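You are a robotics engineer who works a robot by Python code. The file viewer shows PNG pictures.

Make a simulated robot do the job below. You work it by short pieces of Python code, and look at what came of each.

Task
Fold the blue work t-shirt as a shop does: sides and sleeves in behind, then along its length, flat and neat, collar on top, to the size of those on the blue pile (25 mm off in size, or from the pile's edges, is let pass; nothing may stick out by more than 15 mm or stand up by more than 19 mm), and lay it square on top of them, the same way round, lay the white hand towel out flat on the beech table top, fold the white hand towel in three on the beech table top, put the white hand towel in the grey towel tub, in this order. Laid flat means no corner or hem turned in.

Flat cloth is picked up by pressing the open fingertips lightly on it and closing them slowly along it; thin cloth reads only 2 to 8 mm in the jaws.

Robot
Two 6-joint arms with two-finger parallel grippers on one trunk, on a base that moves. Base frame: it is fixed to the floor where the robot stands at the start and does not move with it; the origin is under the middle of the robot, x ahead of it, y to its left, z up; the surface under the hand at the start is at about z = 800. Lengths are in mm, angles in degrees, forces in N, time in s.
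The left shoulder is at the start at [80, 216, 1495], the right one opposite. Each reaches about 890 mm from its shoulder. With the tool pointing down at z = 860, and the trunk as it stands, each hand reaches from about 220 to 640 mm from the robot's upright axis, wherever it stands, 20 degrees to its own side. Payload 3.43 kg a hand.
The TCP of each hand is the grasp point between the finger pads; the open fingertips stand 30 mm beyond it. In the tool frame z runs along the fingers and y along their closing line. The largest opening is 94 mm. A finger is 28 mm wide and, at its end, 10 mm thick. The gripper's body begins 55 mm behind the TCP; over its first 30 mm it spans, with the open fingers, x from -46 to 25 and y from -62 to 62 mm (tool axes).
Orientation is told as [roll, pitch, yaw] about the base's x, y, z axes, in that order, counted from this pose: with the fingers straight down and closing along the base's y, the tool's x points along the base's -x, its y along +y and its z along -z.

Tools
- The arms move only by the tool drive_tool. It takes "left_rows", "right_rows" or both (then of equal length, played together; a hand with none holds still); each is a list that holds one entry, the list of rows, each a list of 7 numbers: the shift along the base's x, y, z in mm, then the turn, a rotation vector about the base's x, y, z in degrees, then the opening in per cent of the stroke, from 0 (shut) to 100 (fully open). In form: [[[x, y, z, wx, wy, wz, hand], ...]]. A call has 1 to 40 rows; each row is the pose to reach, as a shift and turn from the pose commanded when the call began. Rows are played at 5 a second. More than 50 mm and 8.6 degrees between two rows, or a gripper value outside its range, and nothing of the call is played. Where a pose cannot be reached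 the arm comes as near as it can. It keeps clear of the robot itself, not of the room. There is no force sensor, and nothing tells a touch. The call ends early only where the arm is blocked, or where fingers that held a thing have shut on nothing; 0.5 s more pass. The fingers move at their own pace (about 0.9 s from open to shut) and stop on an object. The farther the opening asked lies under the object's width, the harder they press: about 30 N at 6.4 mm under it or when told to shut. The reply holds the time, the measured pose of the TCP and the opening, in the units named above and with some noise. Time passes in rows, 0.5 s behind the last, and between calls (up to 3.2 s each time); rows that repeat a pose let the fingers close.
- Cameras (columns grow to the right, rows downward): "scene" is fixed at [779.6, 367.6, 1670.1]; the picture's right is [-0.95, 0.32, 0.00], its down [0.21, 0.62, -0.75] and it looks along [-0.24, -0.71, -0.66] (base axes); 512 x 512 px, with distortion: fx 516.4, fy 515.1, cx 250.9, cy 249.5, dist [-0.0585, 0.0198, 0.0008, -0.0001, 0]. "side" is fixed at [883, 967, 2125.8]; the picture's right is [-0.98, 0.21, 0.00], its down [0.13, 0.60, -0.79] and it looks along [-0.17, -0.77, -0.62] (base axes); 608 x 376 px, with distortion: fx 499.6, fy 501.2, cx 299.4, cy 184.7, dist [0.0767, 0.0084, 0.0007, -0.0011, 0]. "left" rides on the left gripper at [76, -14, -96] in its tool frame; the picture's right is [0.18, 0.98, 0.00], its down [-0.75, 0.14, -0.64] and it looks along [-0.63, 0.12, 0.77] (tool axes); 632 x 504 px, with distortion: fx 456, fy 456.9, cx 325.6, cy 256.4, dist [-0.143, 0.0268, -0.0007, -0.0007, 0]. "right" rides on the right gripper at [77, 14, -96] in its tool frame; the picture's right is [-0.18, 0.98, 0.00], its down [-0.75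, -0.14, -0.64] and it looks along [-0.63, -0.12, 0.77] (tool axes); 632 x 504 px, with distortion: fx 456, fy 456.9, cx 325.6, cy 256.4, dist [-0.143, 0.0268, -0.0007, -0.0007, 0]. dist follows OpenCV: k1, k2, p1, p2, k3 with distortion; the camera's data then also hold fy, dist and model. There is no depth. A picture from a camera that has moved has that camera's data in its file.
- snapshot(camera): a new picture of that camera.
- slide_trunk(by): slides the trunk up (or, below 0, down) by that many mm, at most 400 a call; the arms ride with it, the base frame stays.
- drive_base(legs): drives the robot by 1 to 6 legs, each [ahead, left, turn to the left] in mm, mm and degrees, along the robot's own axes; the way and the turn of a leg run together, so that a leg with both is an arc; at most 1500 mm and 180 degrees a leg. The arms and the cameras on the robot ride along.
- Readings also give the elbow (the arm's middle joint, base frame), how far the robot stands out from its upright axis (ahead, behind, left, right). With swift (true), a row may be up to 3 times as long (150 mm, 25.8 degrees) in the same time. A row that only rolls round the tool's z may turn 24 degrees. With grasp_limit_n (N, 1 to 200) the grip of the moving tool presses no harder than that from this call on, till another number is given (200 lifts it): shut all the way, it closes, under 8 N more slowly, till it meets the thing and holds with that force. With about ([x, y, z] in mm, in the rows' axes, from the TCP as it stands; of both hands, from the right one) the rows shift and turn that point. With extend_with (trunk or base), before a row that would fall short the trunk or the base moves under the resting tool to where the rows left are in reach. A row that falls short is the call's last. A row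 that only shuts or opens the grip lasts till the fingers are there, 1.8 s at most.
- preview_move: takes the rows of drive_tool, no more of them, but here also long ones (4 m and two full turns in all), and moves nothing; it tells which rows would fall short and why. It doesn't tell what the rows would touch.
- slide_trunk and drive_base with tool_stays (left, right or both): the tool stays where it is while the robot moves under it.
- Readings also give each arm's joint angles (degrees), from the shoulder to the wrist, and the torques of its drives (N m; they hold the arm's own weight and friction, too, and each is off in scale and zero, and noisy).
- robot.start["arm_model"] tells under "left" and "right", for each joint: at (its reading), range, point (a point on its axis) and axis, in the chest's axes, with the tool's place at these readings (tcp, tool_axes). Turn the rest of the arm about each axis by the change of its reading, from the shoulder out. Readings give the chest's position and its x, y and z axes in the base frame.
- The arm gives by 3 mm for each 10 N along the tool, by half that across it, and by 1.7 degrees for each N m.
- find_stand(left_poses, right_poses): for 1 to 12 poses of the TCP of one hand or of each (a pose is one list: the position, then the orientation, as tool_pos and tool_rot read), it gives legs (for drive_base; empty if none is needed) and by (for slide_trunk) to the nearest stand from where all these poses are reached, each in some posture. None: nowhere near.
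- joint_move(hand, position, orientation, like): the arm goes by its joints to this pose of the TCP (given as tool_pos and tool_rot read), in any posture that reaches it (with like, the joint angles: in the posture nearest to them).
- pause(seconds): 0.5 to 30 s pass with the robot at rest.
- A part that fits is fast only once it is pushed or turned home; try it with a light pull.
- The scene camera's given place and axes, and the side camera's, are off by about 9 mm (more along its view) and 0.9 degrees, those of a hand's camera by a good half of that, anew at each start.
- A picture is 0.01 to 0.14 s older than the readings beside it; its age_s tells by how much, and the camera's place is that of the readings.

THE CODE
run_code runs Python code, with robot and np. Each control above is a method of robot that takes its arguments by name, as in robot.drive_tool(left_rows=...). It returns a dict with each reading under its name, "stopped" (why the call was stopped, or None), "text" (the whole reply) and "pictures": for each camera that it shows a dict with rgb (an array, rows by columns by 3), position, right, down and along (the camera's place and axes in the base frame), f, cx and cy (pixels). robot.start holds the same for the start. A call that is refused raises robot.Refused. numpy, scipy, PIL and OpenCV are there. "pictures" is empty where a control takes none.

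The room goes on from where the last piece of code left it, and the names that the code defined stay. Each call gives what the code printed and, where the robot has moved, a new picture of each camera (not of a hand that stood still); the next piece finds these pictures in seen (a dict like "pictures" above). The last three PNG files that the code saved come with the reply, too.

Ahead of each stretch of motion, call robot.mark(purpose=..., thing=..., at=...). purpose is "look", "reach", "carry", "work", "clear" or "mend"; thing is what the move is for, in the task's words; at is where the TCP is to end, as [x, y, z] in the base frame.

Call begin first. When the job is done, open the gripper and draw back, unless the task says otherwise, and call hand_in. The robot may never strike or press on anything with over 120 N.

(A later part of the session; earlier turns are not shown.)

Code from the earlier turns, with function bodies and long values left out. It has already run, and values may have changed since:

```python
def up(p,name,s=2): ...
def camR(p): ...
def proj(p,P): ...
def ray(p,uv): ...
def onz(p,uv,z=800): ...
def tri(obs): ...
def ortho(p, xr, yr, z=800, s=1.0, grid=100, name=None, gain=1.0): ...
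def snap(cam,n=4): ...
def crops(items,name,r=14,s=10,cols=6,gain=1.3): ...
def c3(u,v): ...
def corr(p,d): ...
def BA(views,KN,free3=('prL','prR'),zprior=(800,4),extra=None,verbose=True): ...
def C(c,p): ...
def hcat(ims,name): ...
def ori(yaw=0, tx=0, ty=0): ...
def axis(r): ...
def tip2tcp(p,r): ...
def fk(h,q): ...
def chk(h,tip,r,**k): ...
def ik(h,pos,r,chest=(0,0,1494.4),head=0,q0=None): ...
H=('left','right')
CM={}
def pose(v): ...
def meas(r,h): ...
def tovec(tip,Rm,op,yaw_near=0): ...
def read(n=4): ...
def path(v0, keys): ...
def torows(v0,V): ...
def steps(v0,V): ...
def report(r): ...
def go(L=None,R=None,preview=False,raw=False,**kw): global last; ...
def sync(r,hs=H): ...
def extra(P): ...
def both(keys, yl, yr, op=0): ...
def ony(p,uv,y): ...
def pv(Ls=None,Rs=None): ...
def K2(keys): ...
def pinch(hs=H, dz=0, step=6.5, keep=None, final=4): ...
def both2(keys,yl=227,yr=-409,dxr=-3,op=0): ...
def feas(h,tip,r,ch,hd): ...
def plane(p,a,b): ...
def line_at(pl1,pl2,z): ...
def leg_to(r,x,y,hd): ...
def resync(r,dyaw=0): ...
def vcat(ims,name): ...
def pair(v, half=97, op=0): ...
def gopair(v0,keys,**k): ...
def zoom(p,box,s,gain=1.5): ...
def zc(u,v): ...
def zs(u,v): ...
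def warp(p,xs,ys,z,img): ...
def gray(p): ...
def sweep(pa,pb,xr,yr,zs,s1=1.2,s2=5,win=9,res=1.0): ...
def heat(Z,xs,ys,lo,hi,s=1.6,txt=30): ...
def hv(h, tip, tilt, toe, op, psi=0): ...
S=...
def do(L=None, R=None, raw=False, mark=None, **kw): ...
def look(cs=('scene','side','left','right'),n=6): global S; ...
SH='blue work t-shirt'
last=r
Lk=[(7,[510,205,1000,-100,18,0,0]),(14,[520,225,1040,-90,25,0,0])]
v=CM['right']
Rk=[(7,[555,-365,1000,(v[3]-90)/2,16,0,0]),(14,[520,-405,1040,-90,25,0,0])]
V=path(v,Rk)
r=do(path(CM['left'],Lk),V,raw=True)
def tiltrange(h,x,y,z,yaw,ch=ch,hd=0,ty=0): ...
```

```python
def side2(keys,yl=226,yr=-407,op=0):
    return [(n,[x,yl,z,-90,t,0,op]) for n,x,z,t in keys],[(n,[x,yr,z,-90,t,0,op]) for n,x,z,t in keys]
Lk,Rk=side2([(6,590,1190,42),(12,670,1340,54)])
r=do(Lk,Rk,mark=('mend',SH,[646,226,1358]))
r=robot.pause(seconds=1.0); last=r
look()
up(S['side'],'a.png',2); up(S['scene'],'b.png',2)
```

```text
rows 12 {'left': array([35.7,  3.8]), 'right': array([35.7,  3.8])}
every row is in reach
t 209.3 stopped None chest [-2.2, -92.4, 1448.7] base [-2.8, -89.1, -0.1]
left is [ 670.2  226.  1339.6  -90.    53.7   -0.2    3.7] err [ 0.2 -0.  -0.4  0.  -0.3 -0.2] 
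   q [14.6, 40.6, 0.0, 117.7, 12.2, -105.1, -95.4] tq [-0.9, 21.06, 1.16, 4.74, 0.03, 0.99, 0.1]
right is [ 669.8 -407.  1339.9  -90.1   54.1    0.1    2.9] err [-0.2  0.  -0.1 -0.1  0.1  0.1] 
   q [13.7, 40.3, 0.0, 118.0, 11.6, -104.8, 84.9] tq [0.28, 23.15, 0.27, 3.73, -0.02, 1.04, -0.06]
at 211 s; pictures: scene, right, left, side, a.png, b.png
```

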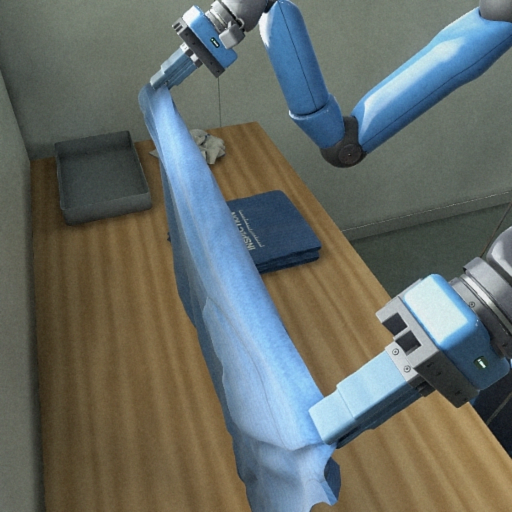

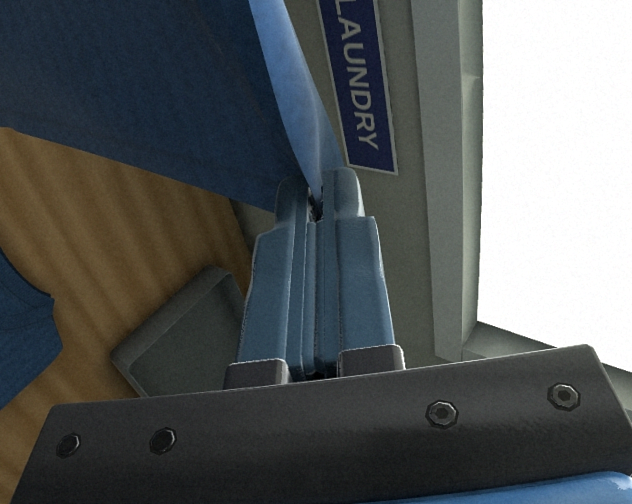

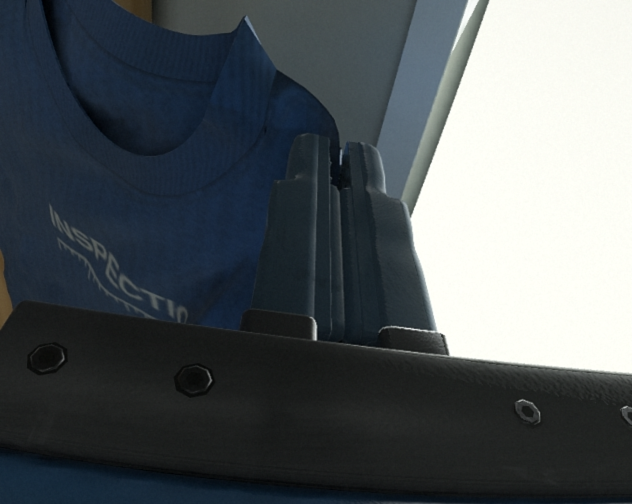

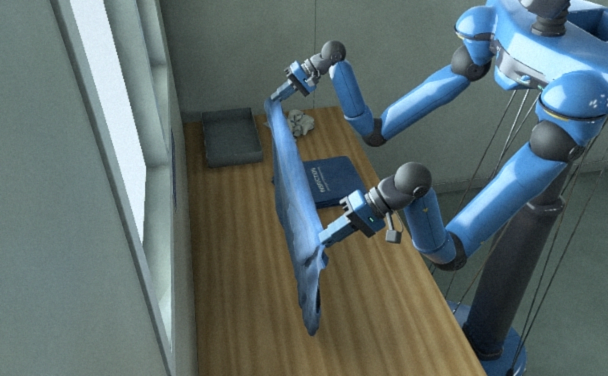

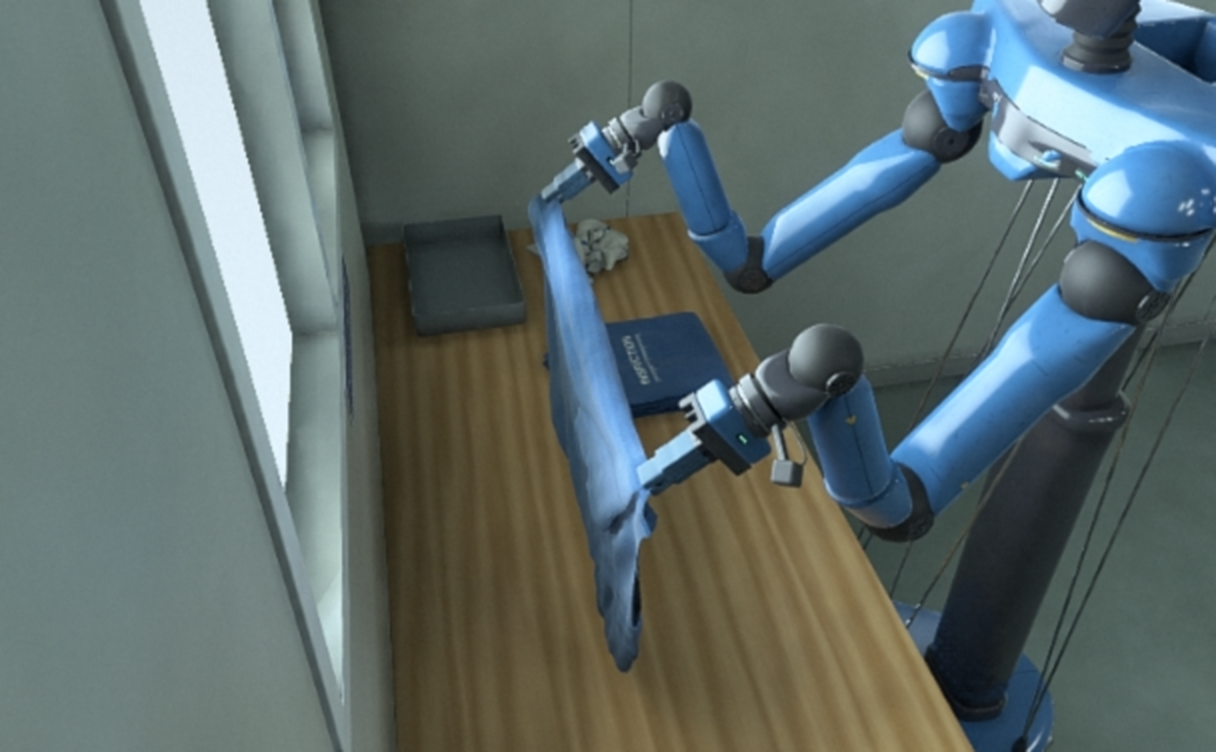

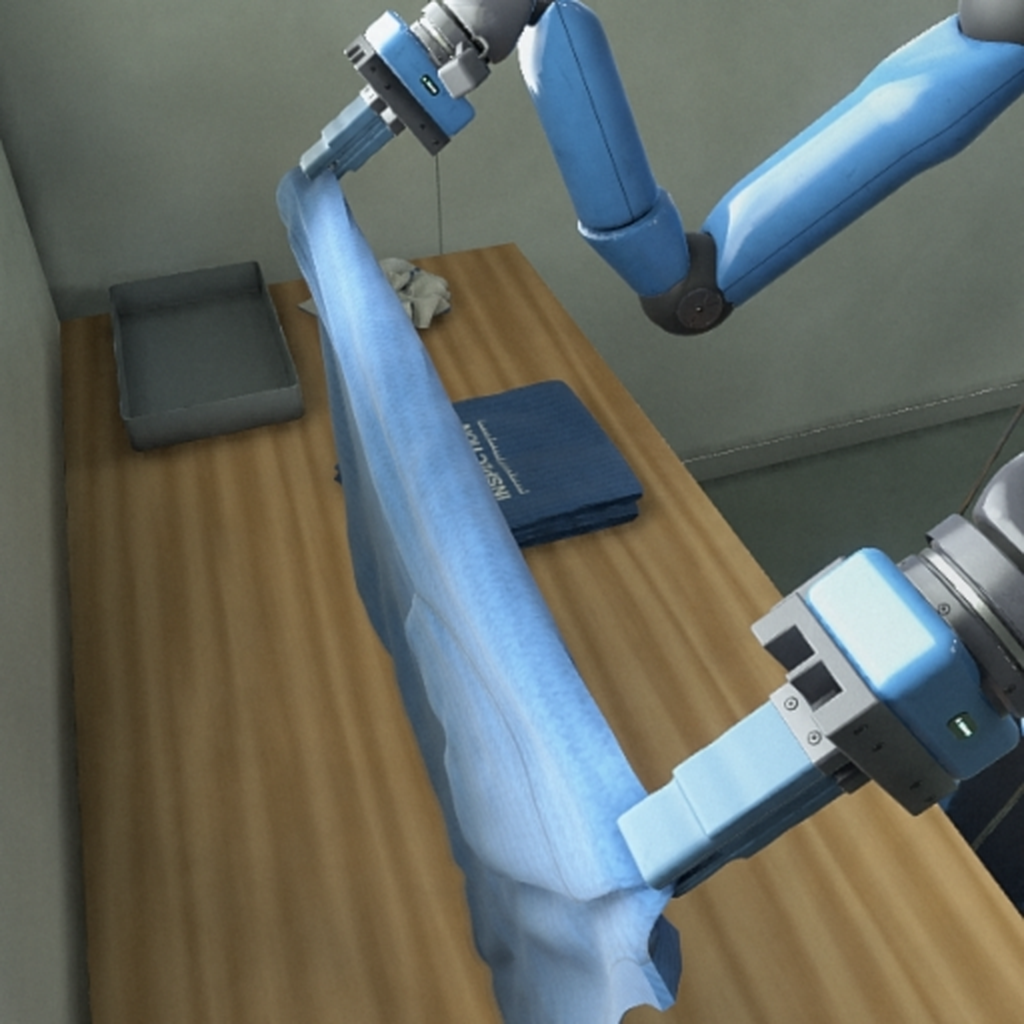

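```python
print(ony(S['side'],[(312,335)],106).round(), ony(S['side'],[(312,335)],140).round())
keys=[(3,640,1298,51),(7,545,1205,44),(11,450,1110,33),(15,380,1037,22)]
Lk=[(n,[x,229,z,-90,t,0,0]) for n,x,z,t in keys]
Rk=[(n,[x,-410,z+(8 if n>10 else 4),-90,t,0,0]) for n,x,z,t in keys]
r=do(Lk,Rk,mark=('work',SH,[369,229,1065]))
if r:
    look()
    up(S['side'],'a.png',2)
    ortho(S['scene'],(250,800),(-480,200),z=803,s=1.5,name='b.png',gain=1.5)
```

```text
[[658. 106. 822.]] [[667. 140. 873.]]
rows 15 {'left': array([35.8,  3.6]), 'right': array([36. ,  3.6])}
every row is in reach
t 214.8 stopped None chest [-2.6, -92.4, 1448.7] base [-2.8, -89.1, -0.1]
left is [ 379.8  228.5 1037.   -90.3   22.1   -0.1    3.7] err [-0.2 -0.5  0.  -0.3  0.1 -0.1] 
   q [26.6, -11.1, 0.0, 139.6, 10.3, -108.3, -111.7] tq [-1.97, 8.24, 1.11, 6.32, -0.06, 0.33, 0.15]
right is [ 379.4 -410.1 1044.7  -90.4   22.1    0.2    2.7] err [-0.6 -0.1 -0.3 -0.4  0.1  0.2] 
   q [25.4, -10.4, 0.0, 140.6, 10.1, -110.0, 69.9] tq [-0.69, 7.49, 0.35, 5.08, -0.14, 0.34, 0.0]
at 216 s; pictures: scene, right, left, side, a.png, b.png
```

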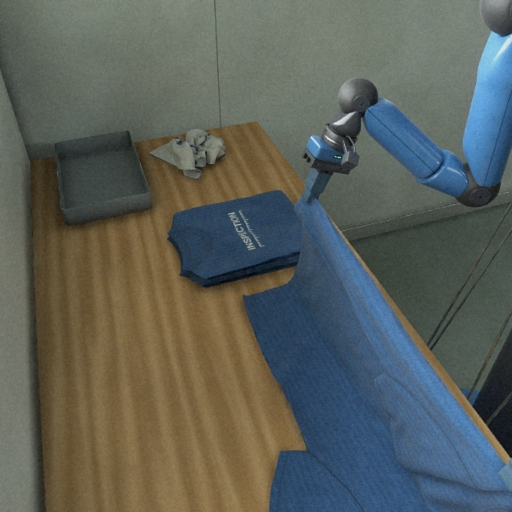

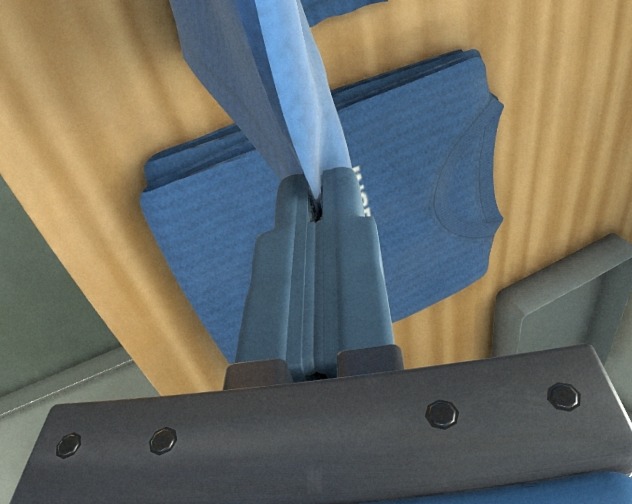

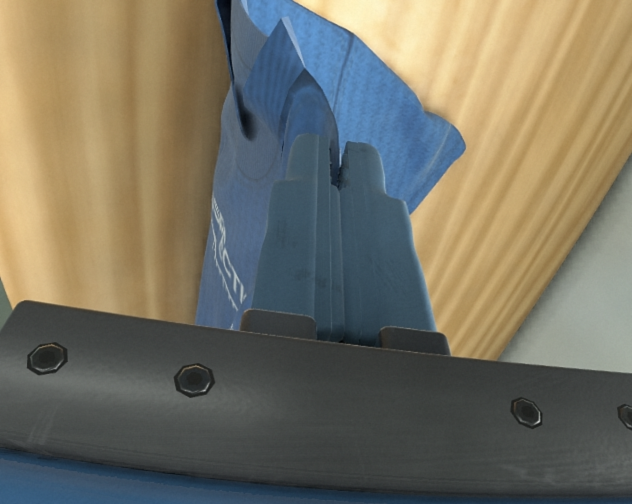

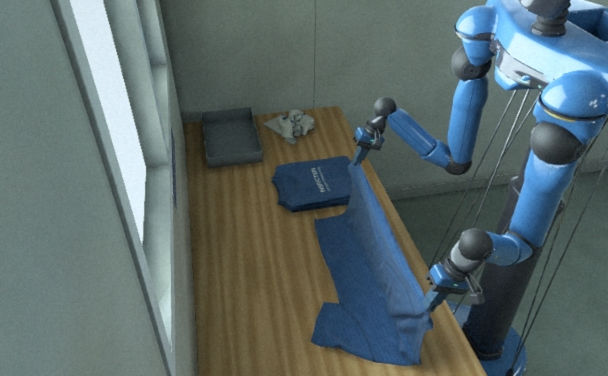

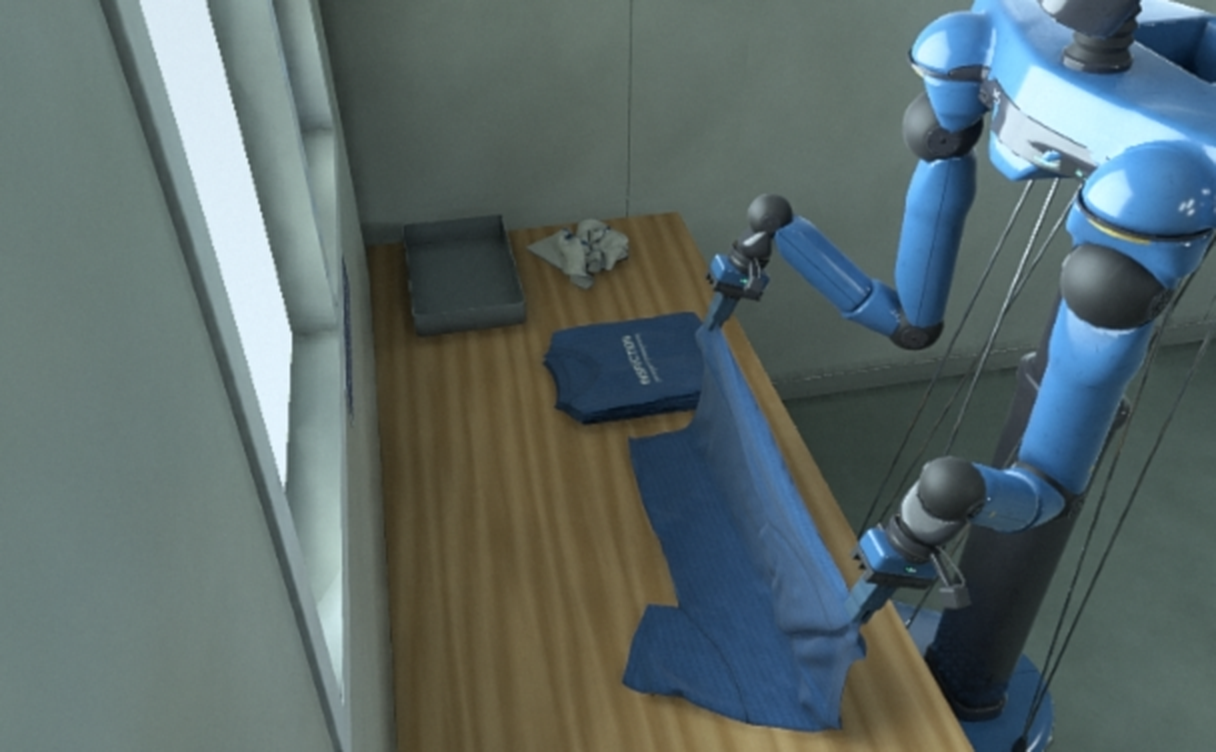

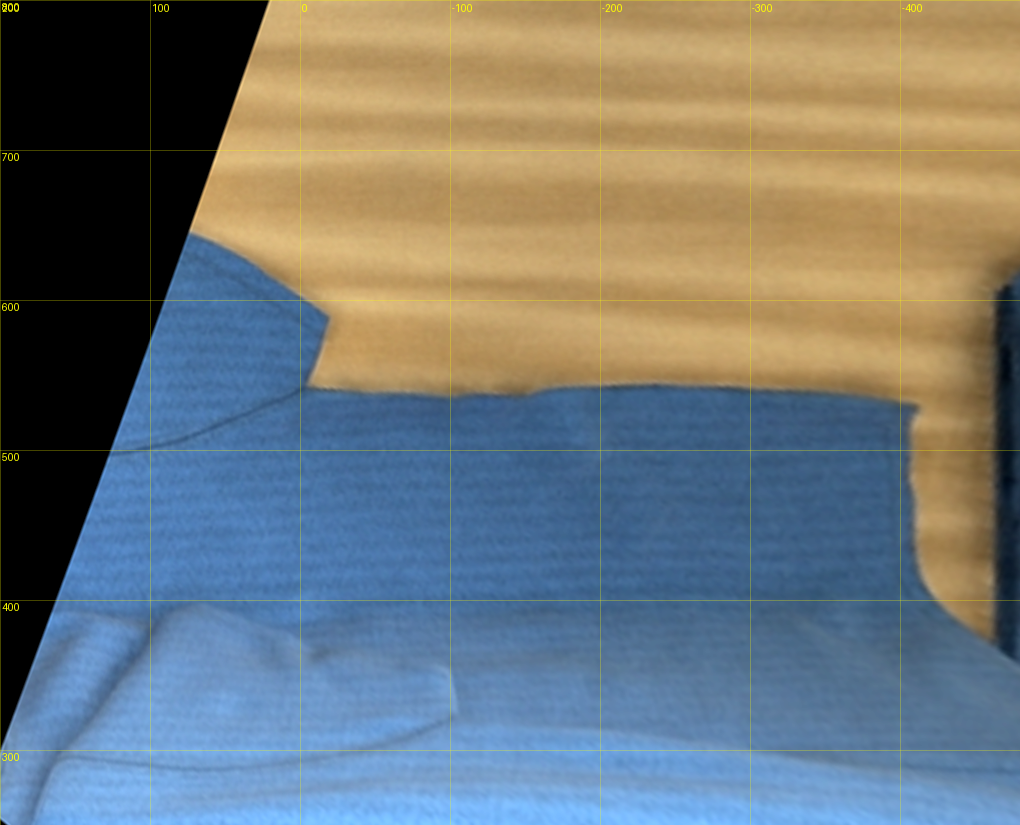

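```python
keys=[(4,445,1020,22),(7,505,975,19),(10,565,918,16),(13,618,860,14),(17,648,816,13)]
Lk=[(n,[x,229,z,-90,t,0,0]) for n,x,z,t in keys]
Rk=[(n,[x,-410,z+(4 if n<12 else 0),-90,t,0,0]) for n,x,z,t in keys]
r=do(Lk,Rk,mark=('work',SH,[641,229,845]))
if r:
    look()
    ortho(S['scene'],(300,760),(-480,200),z=808,s=1.8,name='a.png',gain=1.5,grid=50)
    ortho(S['side'],(300,760),(-480,350),z=808,s=1.5,name='b.png',gain=1.7,grid=50)
```

```text
rows 17 {'left': array([28.6,  1.2]), 'right': array([29.4,  1.2])}
every row is in reach
t 219.9 stopped None chest [-2.9, -92.5, 1448.7] base [-2.8, -89.1, -0.1]
left is [647.2 228.9 816.1 -90.2  13.2  -0.    3.7] err [-0.8 -0.1  0.1 -0.2  0.2 -0. ] 
   q [11.8, 33.6, 0.0, 40.5, 3.1, -61.2, -103.0] tq [-1.56, 22.17, 1.13, 6.27, -0.04, 0.31, 0.11]
right is [ 646.5 -410.   816.7  -90.1   13.3   -0.     2.7] err [-1.5 -0.   0.7 -0.1  0.3 -0. ] 
   q [11.0, 33.2, 0.0, 41.3, 2.9, -61.5, 77.9] tq [-0.18, 23.16, 0.37, 5.6, -0.05, 0.14, -0.08]
at 220 s; pictures: scene, right, left, side, a.png, b.png
```

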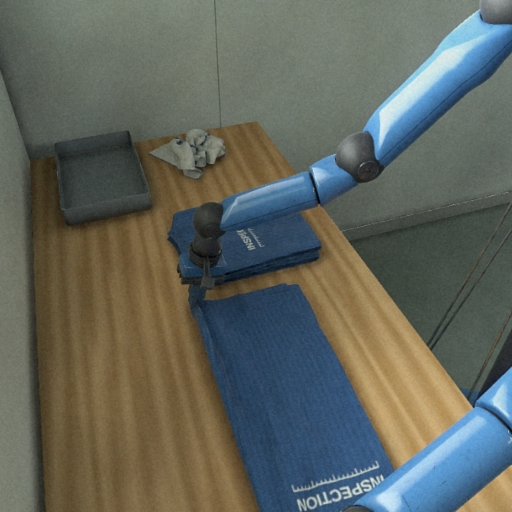

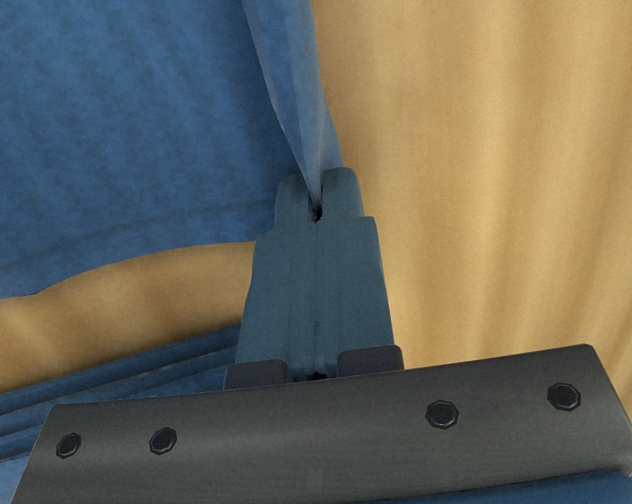

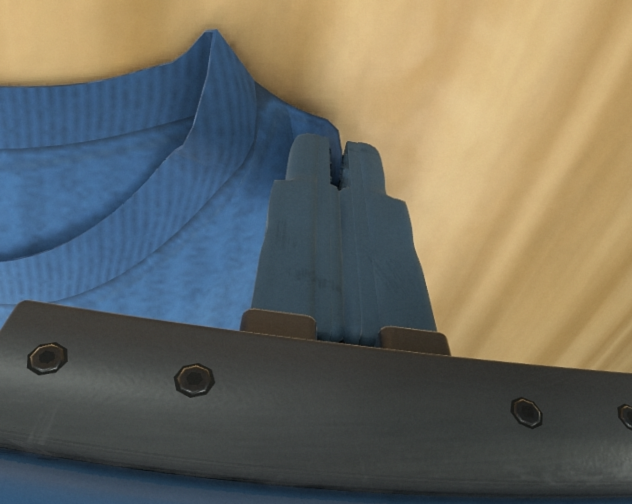

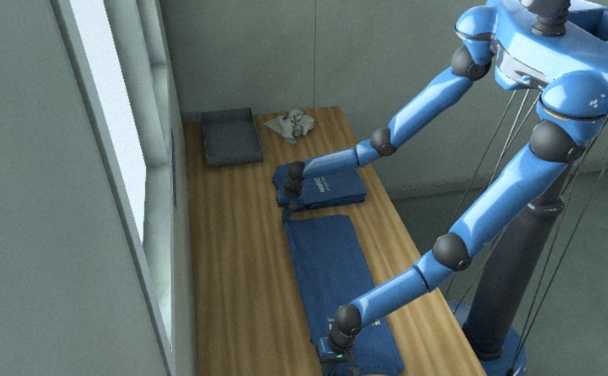

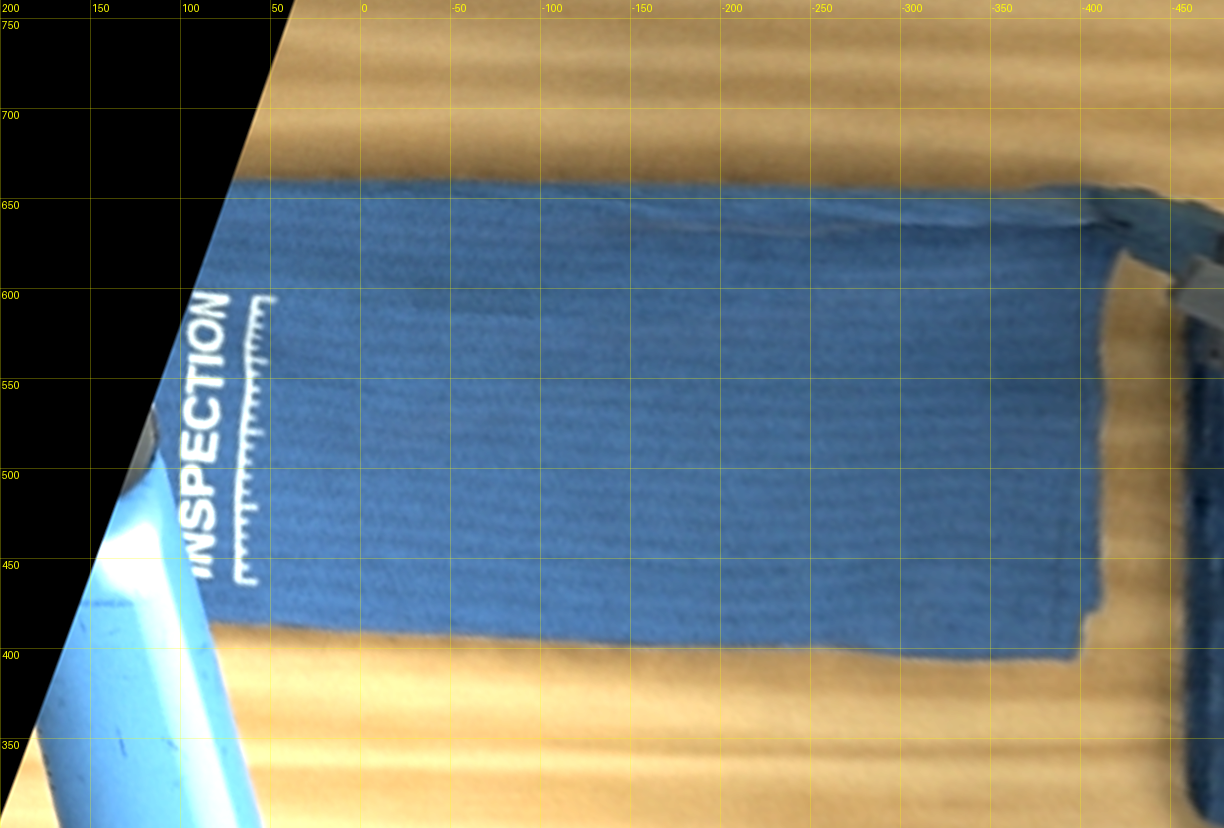

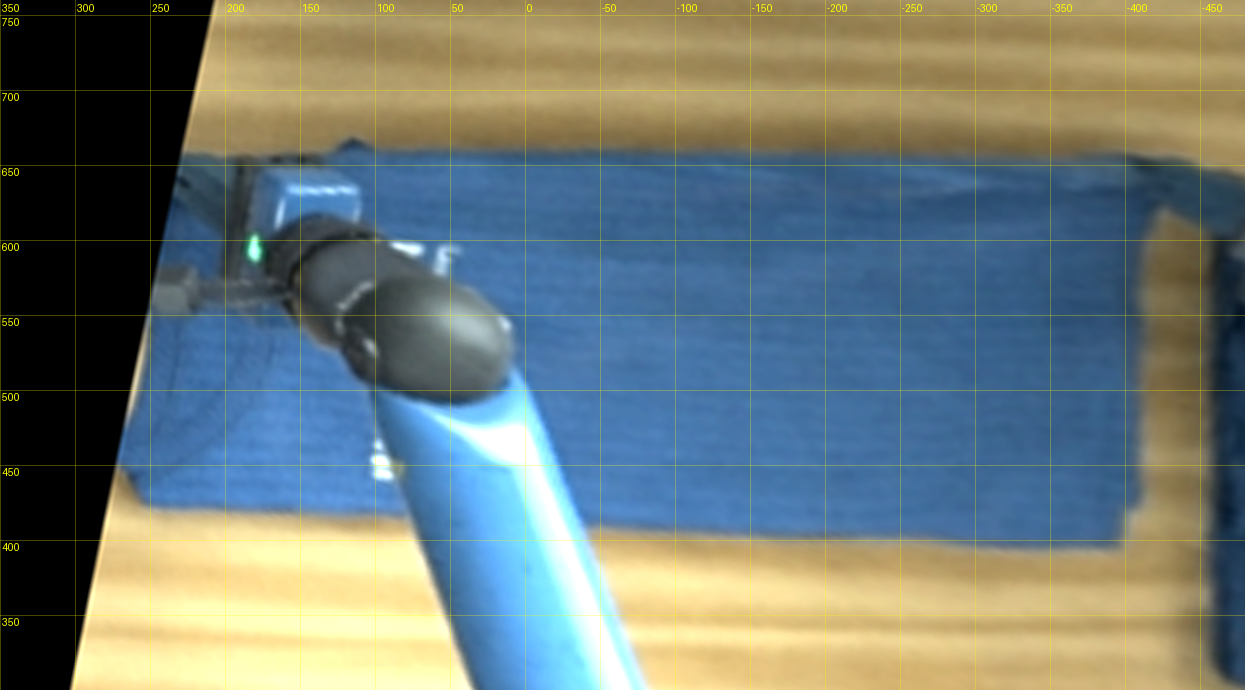

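```python
robot.mark(purpose='work',thing=SH,at=[685,229,846])
r=robot.slide_trunk(by=-110,tool_stays='both'); print(r['stopped']); last=r; report(r)
Lk=[(7,[688,229,816,-90,5,0,0])]; Rk=[(7,[680,-410,816,-90,4,0,0])]
sync(r); print(CM)
r=do(Lk,Rk)
if r:
    look()
    ortho(S['scene'],(300,760),(-480,200),z=808,s=1.8,name='a.png',gain=1.5,grid=50)
    ortho(S['side'],(300,760),(-480,350),z=808,s=1.5,name='b.png',gain=1.7,grid=50)
```

```text
None
t 222.2 stopped None chest [-2.6, -92.4, 1338.9] base [-2.8, -89.1, -0.1]
left is [647.7 228.7 816.8 -90.2  13.2  -0.    3.7] err [-0.3 -0.3  0.8 -0.2  0.2 -0. ] 
   q [11.7, 28.8, 0.0, 69.0, 2.7, -84.9, -101.7] tq [-1.48, 21.35, 1.11, 6.71, -0.08, 0.33, 0.11]
right is [ 647.2 -410.3  817.2  -90.1   13.3   -0.     2.7] err [-0.8 -0.3  1.2 -0.1  0.3 -0. ] 
   q [11.0, 28.7, 0.0, 69.2, 2.6, -84.8, 79.0] tq [-0.06, 23.07, 0.53, 5.54, -0.13, 0.34, -0.09]
{'left': array([647.7, 228.7, 816.8, -90.2,  13.2,  -0. ,   0. ]), 'right': array([ 647.2, -410.3,  817.2,  -90.1,   13.3,   -0. ,    0. ])}
rows 7 {'left': array([9.5, 1.7]), 'right': array([8., 2.])}
every row is in reach
t 224.0 stopped None chest [-2.6, -92.6, 1339.0] base [-2.8, -89.1, -0.1]
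left is [688.1 228.8 815.  -89.8   5.    0.1   3.7] err [ 0.1 -0.2 -1.   0.2 -0.   0.1] 
   q [10.3, 45.9, 0.0, 39.2, 0.8, -80.2, -100.1] tq [-1.15, 25.27, 1.15, 6.65, -0.02, 0.17, 0.08]
right is [ 680.2 -410.1  815.4  -90.     3.9    0.2    2.7] err [ 0.2 -0.1 -0.6 -0.  -0.1  0.2] 
   q [9.8, 44.9, 0.0, 41.2, 0.9, -82.3, 80.0] tq [-0.06, 27.15, 0.29, 5.91, -0.16, 0.02, -0.12]
at 224 s; pictures: scene, right, left, side, a.png, b.png
```

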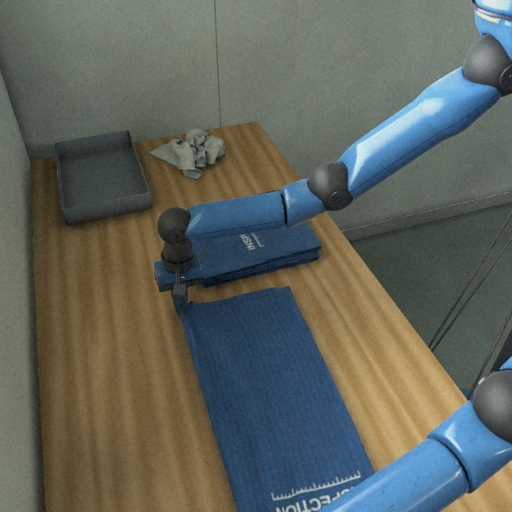

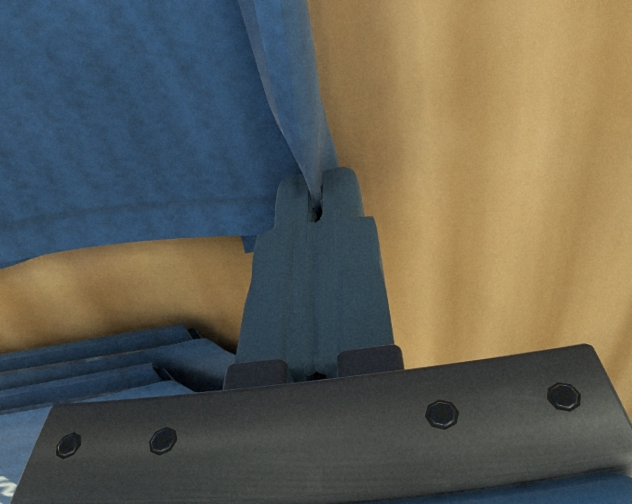

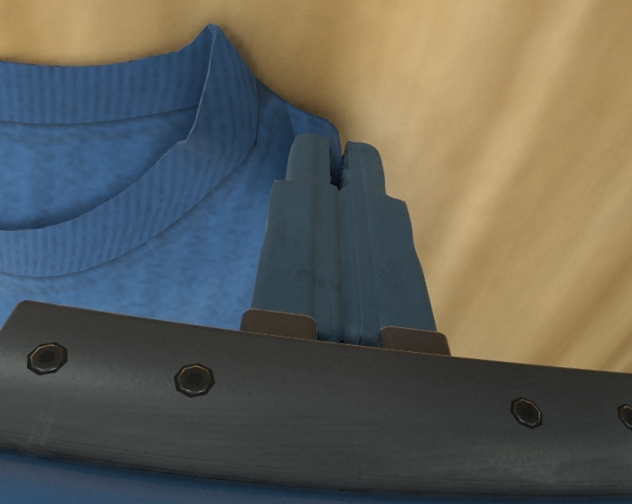

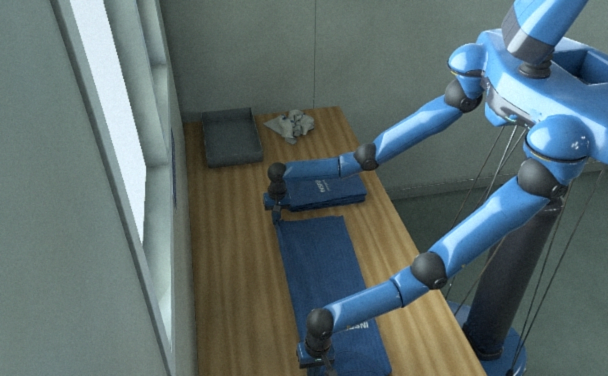

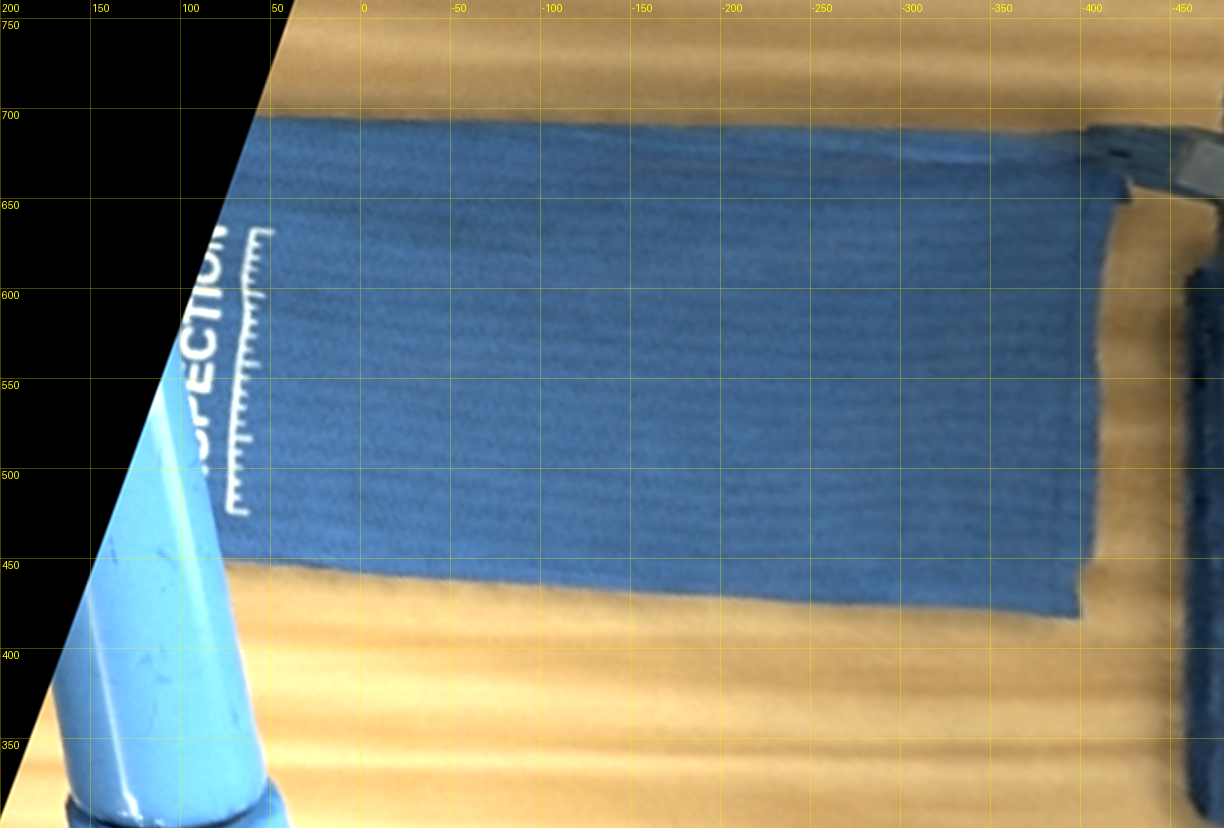

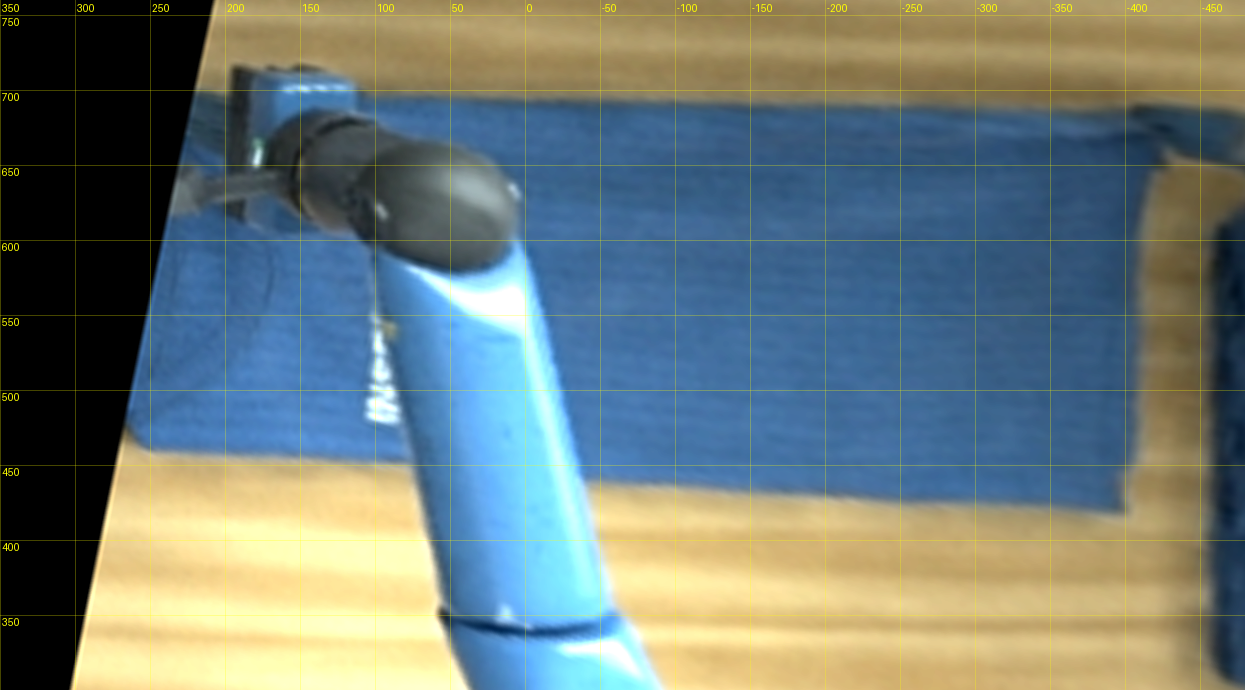

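```python
def pairv(v,half):
    x,y,z,ps,t=v[:5]; c,s=np.cos(np.radians(ps)),np.sin(np.radians(ps)); o=v[6] if len(v)>6 else 0
    return [x-half*c,y-half*s,z,ps,-t*s,t*c,o],[x+half*c,y+half*s,z,180+ps,-t*s,t*c,o]
def pairfeas(v,half,ch,hd):
    out=[]
    for h,w in zip(H,pairv(v,half)):
        f,q,el=feas(h,np.array(w[:3],float),ori(*w[3:6]),np.array(ch,float),hd); out.append((f,q.round().astype(int).tolist()))
    return out
for by,hd in [(-330,40),(-280,45),(-280,50),(-330,50)]:
    print('stand',by,hd)
    for v,cz in [([585,-96,805,-4,0],1339),([590,-22,950,-4,22],1339),([595,45,1045,-4,38],1339),([595,60,1155,-4,38],1449),([590,60,1200,-4,50],1449)]:
        print('  ',v,cz,pairfeas(v,66,(0,by,cz),hd))
print(robot.find_stand(left_poses=[[800,100,835,0,0,0]],right_poses=[[800,-300,835,0,0,0]])['text'])
```

```text
stand -330 40
   [585, -96, 805, -4, 0] 1339 [(np.True_, [-38, 46, 0, 37, 0, -83, -6]), (np.True_, [3, 37, 0, 53, 0, -91, -139])]
   [590, -22, 950, -4, 22] 1339 [(np.True_, [-39, 45, 0, 63, -23, -104, -11]), (np.True_, [4, 38, 0, 76, 17, -98, -135])]
   [595, 45, 1045, -4, 38] 1339 [(np.True_, [-38, 48, 0, 68, -40, -107, -21]), (np.True_, [3, 43, 0, 78, 28, -93, -130])]
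   [595, 60, 1155, -4, 38] 1449 [(np.True_, [-37, 48, 0, 67, -39, -106, -22]), (np.True_, [2, 44, 0, 75, 27, -92, -130])]
   [590, 60, 1200, -4, 50] 1449 [(np.True_, [-40, 48, 0, 71, -52, -105, -25]), (np.True_, [4, 41, 0, 84, 36, -88, -129])]
stand -280 45
   [585, -96, 805, -4, 0] 1339 [(np.False_, [-47, 58, 0, 12, 0, -71, -2]), (np.True_, [13, 28, 0, 70, 0, -97, -144])]
   [590, -22, 950, -4, 22] 1339 [(np.True_, [-48, 49, 0, 55, -23, -102, -6]), (np.True_, [14, 31, 0, 88, 19, -105, -138])]
   [595, 45, 1045, -4, 38] 1339 [(np.True_, [-47, 52, 0, 60, -40, -106, -15]), (np.True_, [13, 36, 0, 91, 31, -101, -131])]
   [595, 60, 1155, -4, 38] 1449 [(np.True_, [-46, 52, 0, 61, -40, -106, -17]), (np.True_, [12, 37, 0, 89, 30, -99, -131])]
   [590, 60, 1200, -4, 50] 1449 [(np.True_, [-49, 51, 0, 64, -53, -106, -19]), (np.True_, [15, 35, 0, 96, 40, -95, -129])]
stand -280 50
   [585, -96, 805, -4, 0] 1339 [(np.False_, [-51, 59, 0, 12, 0, -70, -3]), (np.True_, [19, 25, 0, 74, 0, -99, -145])]
   [590, -22, 950, -4, 22] 1339 [(np.True_, [-52, 53, 0, 46, -22, -98, -5]), (np.True_, [21, 28, 0, 92, 19, -107, -139])]
   [595, 45, 1045, -4, 38] 1339 [(np.True_, [-51, 56, 0, 53, -39, -103, -14]), (np.True_, [20, 34, 0, 95, 31, -103, -131])]
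   [595, 60, 1155, -4, 38] 1449 [(np.True_, [-50, 56, 0, 53, -39, -102, -15]), (np.True_, [18, 35, 0, 93, 31, -102, -131])]
   [590, 60, 1200, -4, 50] 1449 [(np.True_, [-53, 55, 0, 57, -52, -103, -17]), (np.True_, [21, 33, 0, 100, 41, -97, -129])]
stand -330 50
   [585, -96, 805, -4, 0] 1339 [(np.False_, [-46, 59, 0, 12, 0, -70, -8]), (np.True_, [15, 30, 0, 66, 0, -96, -141])]
   [590, -22, 950, -4, 22] 1339 [(np.True_, [-48, 53, 0, 46, -22, -96, -9]), (np.True_, [16, 32, 0, 85, 18, -103, -136])]
   [595, 45, 1045, -4, 38] 1339 [(np.True_, [-47, 56, 0, 52, -38, -100, -17]), (np.True_, [15, 38, 0, 88, 29, -98, -130])]
   [595, 60, 1155, -4, 38] 1449 [(np.True_, [-45, 56, 0, 52, -38, -99, -18]), (np.True_, [14, 39, 0, 86, 28, -97, -129])]
   [590, 60, 1200, -4, 50] 1449 [(np.True_, [-49, 55, 0, 57, -51, -100, -20]), (np.True_, [16, 36, 0, 93, 37, -93, -128])]
legs: None
by: None
at 224 s; pictures: scene, side
```

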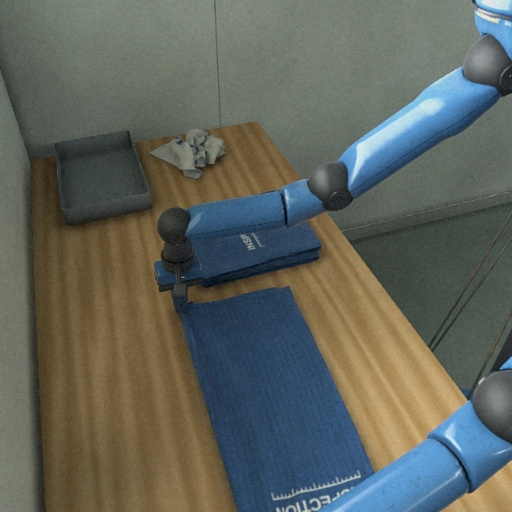

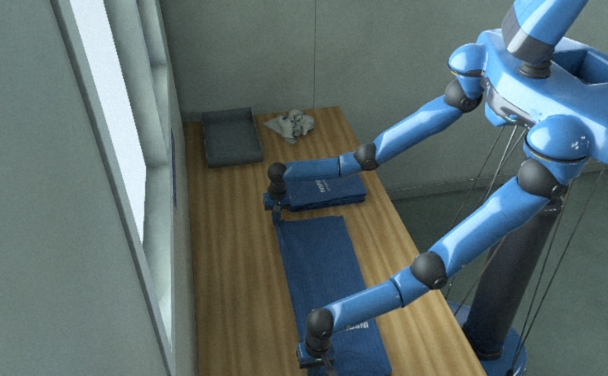

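```python
ch=np.array(last['chest position'])
for h,y in [('left',229),('right',-410)]:
    for x,z in [(600,900),(520,990),(460,1045),(438,1057),(405,1056),(470,1035),(722,815)]:
        o=tiltrange(h,x,y,z,-90,ch); print(h,x,z,(o[0],o[-1]) if o else None)
```

```text
left 600 900 ((-5, 73, -113, [314, 169, 1066]), (80, 97, -22, [70, 120, 975]))
left 520 990 ((25, 124, -113, [189, 158, 994]), (90, 117, -27, [0, 84, 985]))
left 460 1045 ((40, 144, -108, [124, 144, 978]), (90, 132, -38, [-32, 45, 1001]))
left 438 1057 ((70, 146, -64, [-10, 57, 992]), (90, 135, -42, [-39, 26, 1008]))
left 405 1056 ((80, 144, -56, [-34, 0, 1015]), (90, 137, -50, [-39, -10, 1021]))
left 470 1035 ((35, 140, -113, [145, 151, 982]), (90, 129, -36, [-29, 52, 998]))
left 722 815 ((10, 25, -68, [383, 177, 1148]), (90, 32, 36, [252, 168, 1023]))
right 600 900 ((-5, 73, -113, [313, -352, 1066]), (90, 89, -20, [72, -306, 975]))
right 520 990 ((25, 124, -113, [189, -341, 994]), (90, 117, -27, [-2, -269, 986]))
right 460 1045 ((40, 145, -108, [123, -328, 978]), (90, 132, -37, [-36, -230, 1002]))
right 438 1057 ((75, 145, -56, [-25, -230, 998]), (90, 136, -41, [-43, -211, 1009]))
right 405 1056 ((80, 144, -55, [-39, -185, 1017]), (90, 138, -48, [-44, -175, 1023]))
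right 470 1035 ((35, 141, -113, [144, -335, 982]), (90, 129, -35, [-32, -238, 999]))
right 722 815 ((10, 26, -68, [381, -359, 1146]), (90, 32, -36, [250, -351, 1022]))
at 224 s; pictures: none, as the robot has not moved
```

```python
KL=[(3,648,866,8),(6,592,922,14),(9,532,982,25),(13,498,1043,35),(17,570,991,23),(20,636,929,16),(23,694,865,13),(27,724,816,13)]
KR=[(3,634,866,8),(6,574,922,15),(9,512,984,27),(13,472,1040,37),(17,541,991,25),(20,605,930,16),(23,661,864,9),(27,692,816,6)]
Lk=[(n,[x,229,z,-90,t,0,0]) for n,x,z,t in KL]; Rk=[(n,[x,-410,z,-90,t,0,0]) for n,x,z,t in KR]
r=do(Lk,Rk,mark=('work',SH,[717,229,845]))
if r:
    look()
    ortho(S['scene'],(330,790),(-480,200),z=808,s=1.8,name='a.png',gain=1.5,grid=50)
    ortho(S['side'],(330,790),(-480,350),z=808,s=1.5,name='b.png',gain=1.7,grid=50)
```

```text
rows 27 {'left': array([32. ,  4.1]), 'right': array([32.2,  4.4])}
every row is in reach
t 229.9 stopped None chest [-2.7, -92.5, 1339.0] base [-2.8, -89.1, -0.1]
left is [723.5 228.8 815.7 -89.8  12.8  -0.1   3.7] err [-0.5 -0.2 -0.3  0.2 -0.2 -0.1] 
   q [10.3, 47.6, 0.0, 35.1, 2.4, -70.1, -100.5] tq [-1.34, 24.86, 1.03, 7.04, -0.09, 0.16, 0.14]
right is [ 691.7 -409.8  815.4  -89.7    6.1    0.1    2.7] err [-0.3  0.2 -0.6  0.3  0.1  0.1] 
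   q [9.7, 45.7, 0.0, 39.5, 1.2, -79.2, 79.8] tq [-0.18, 27.25, 0.38, 5.88, -0.16, 0.03, -0.07]
at 230 s; pictures: scene, right, left, side, a.png, b.png
```

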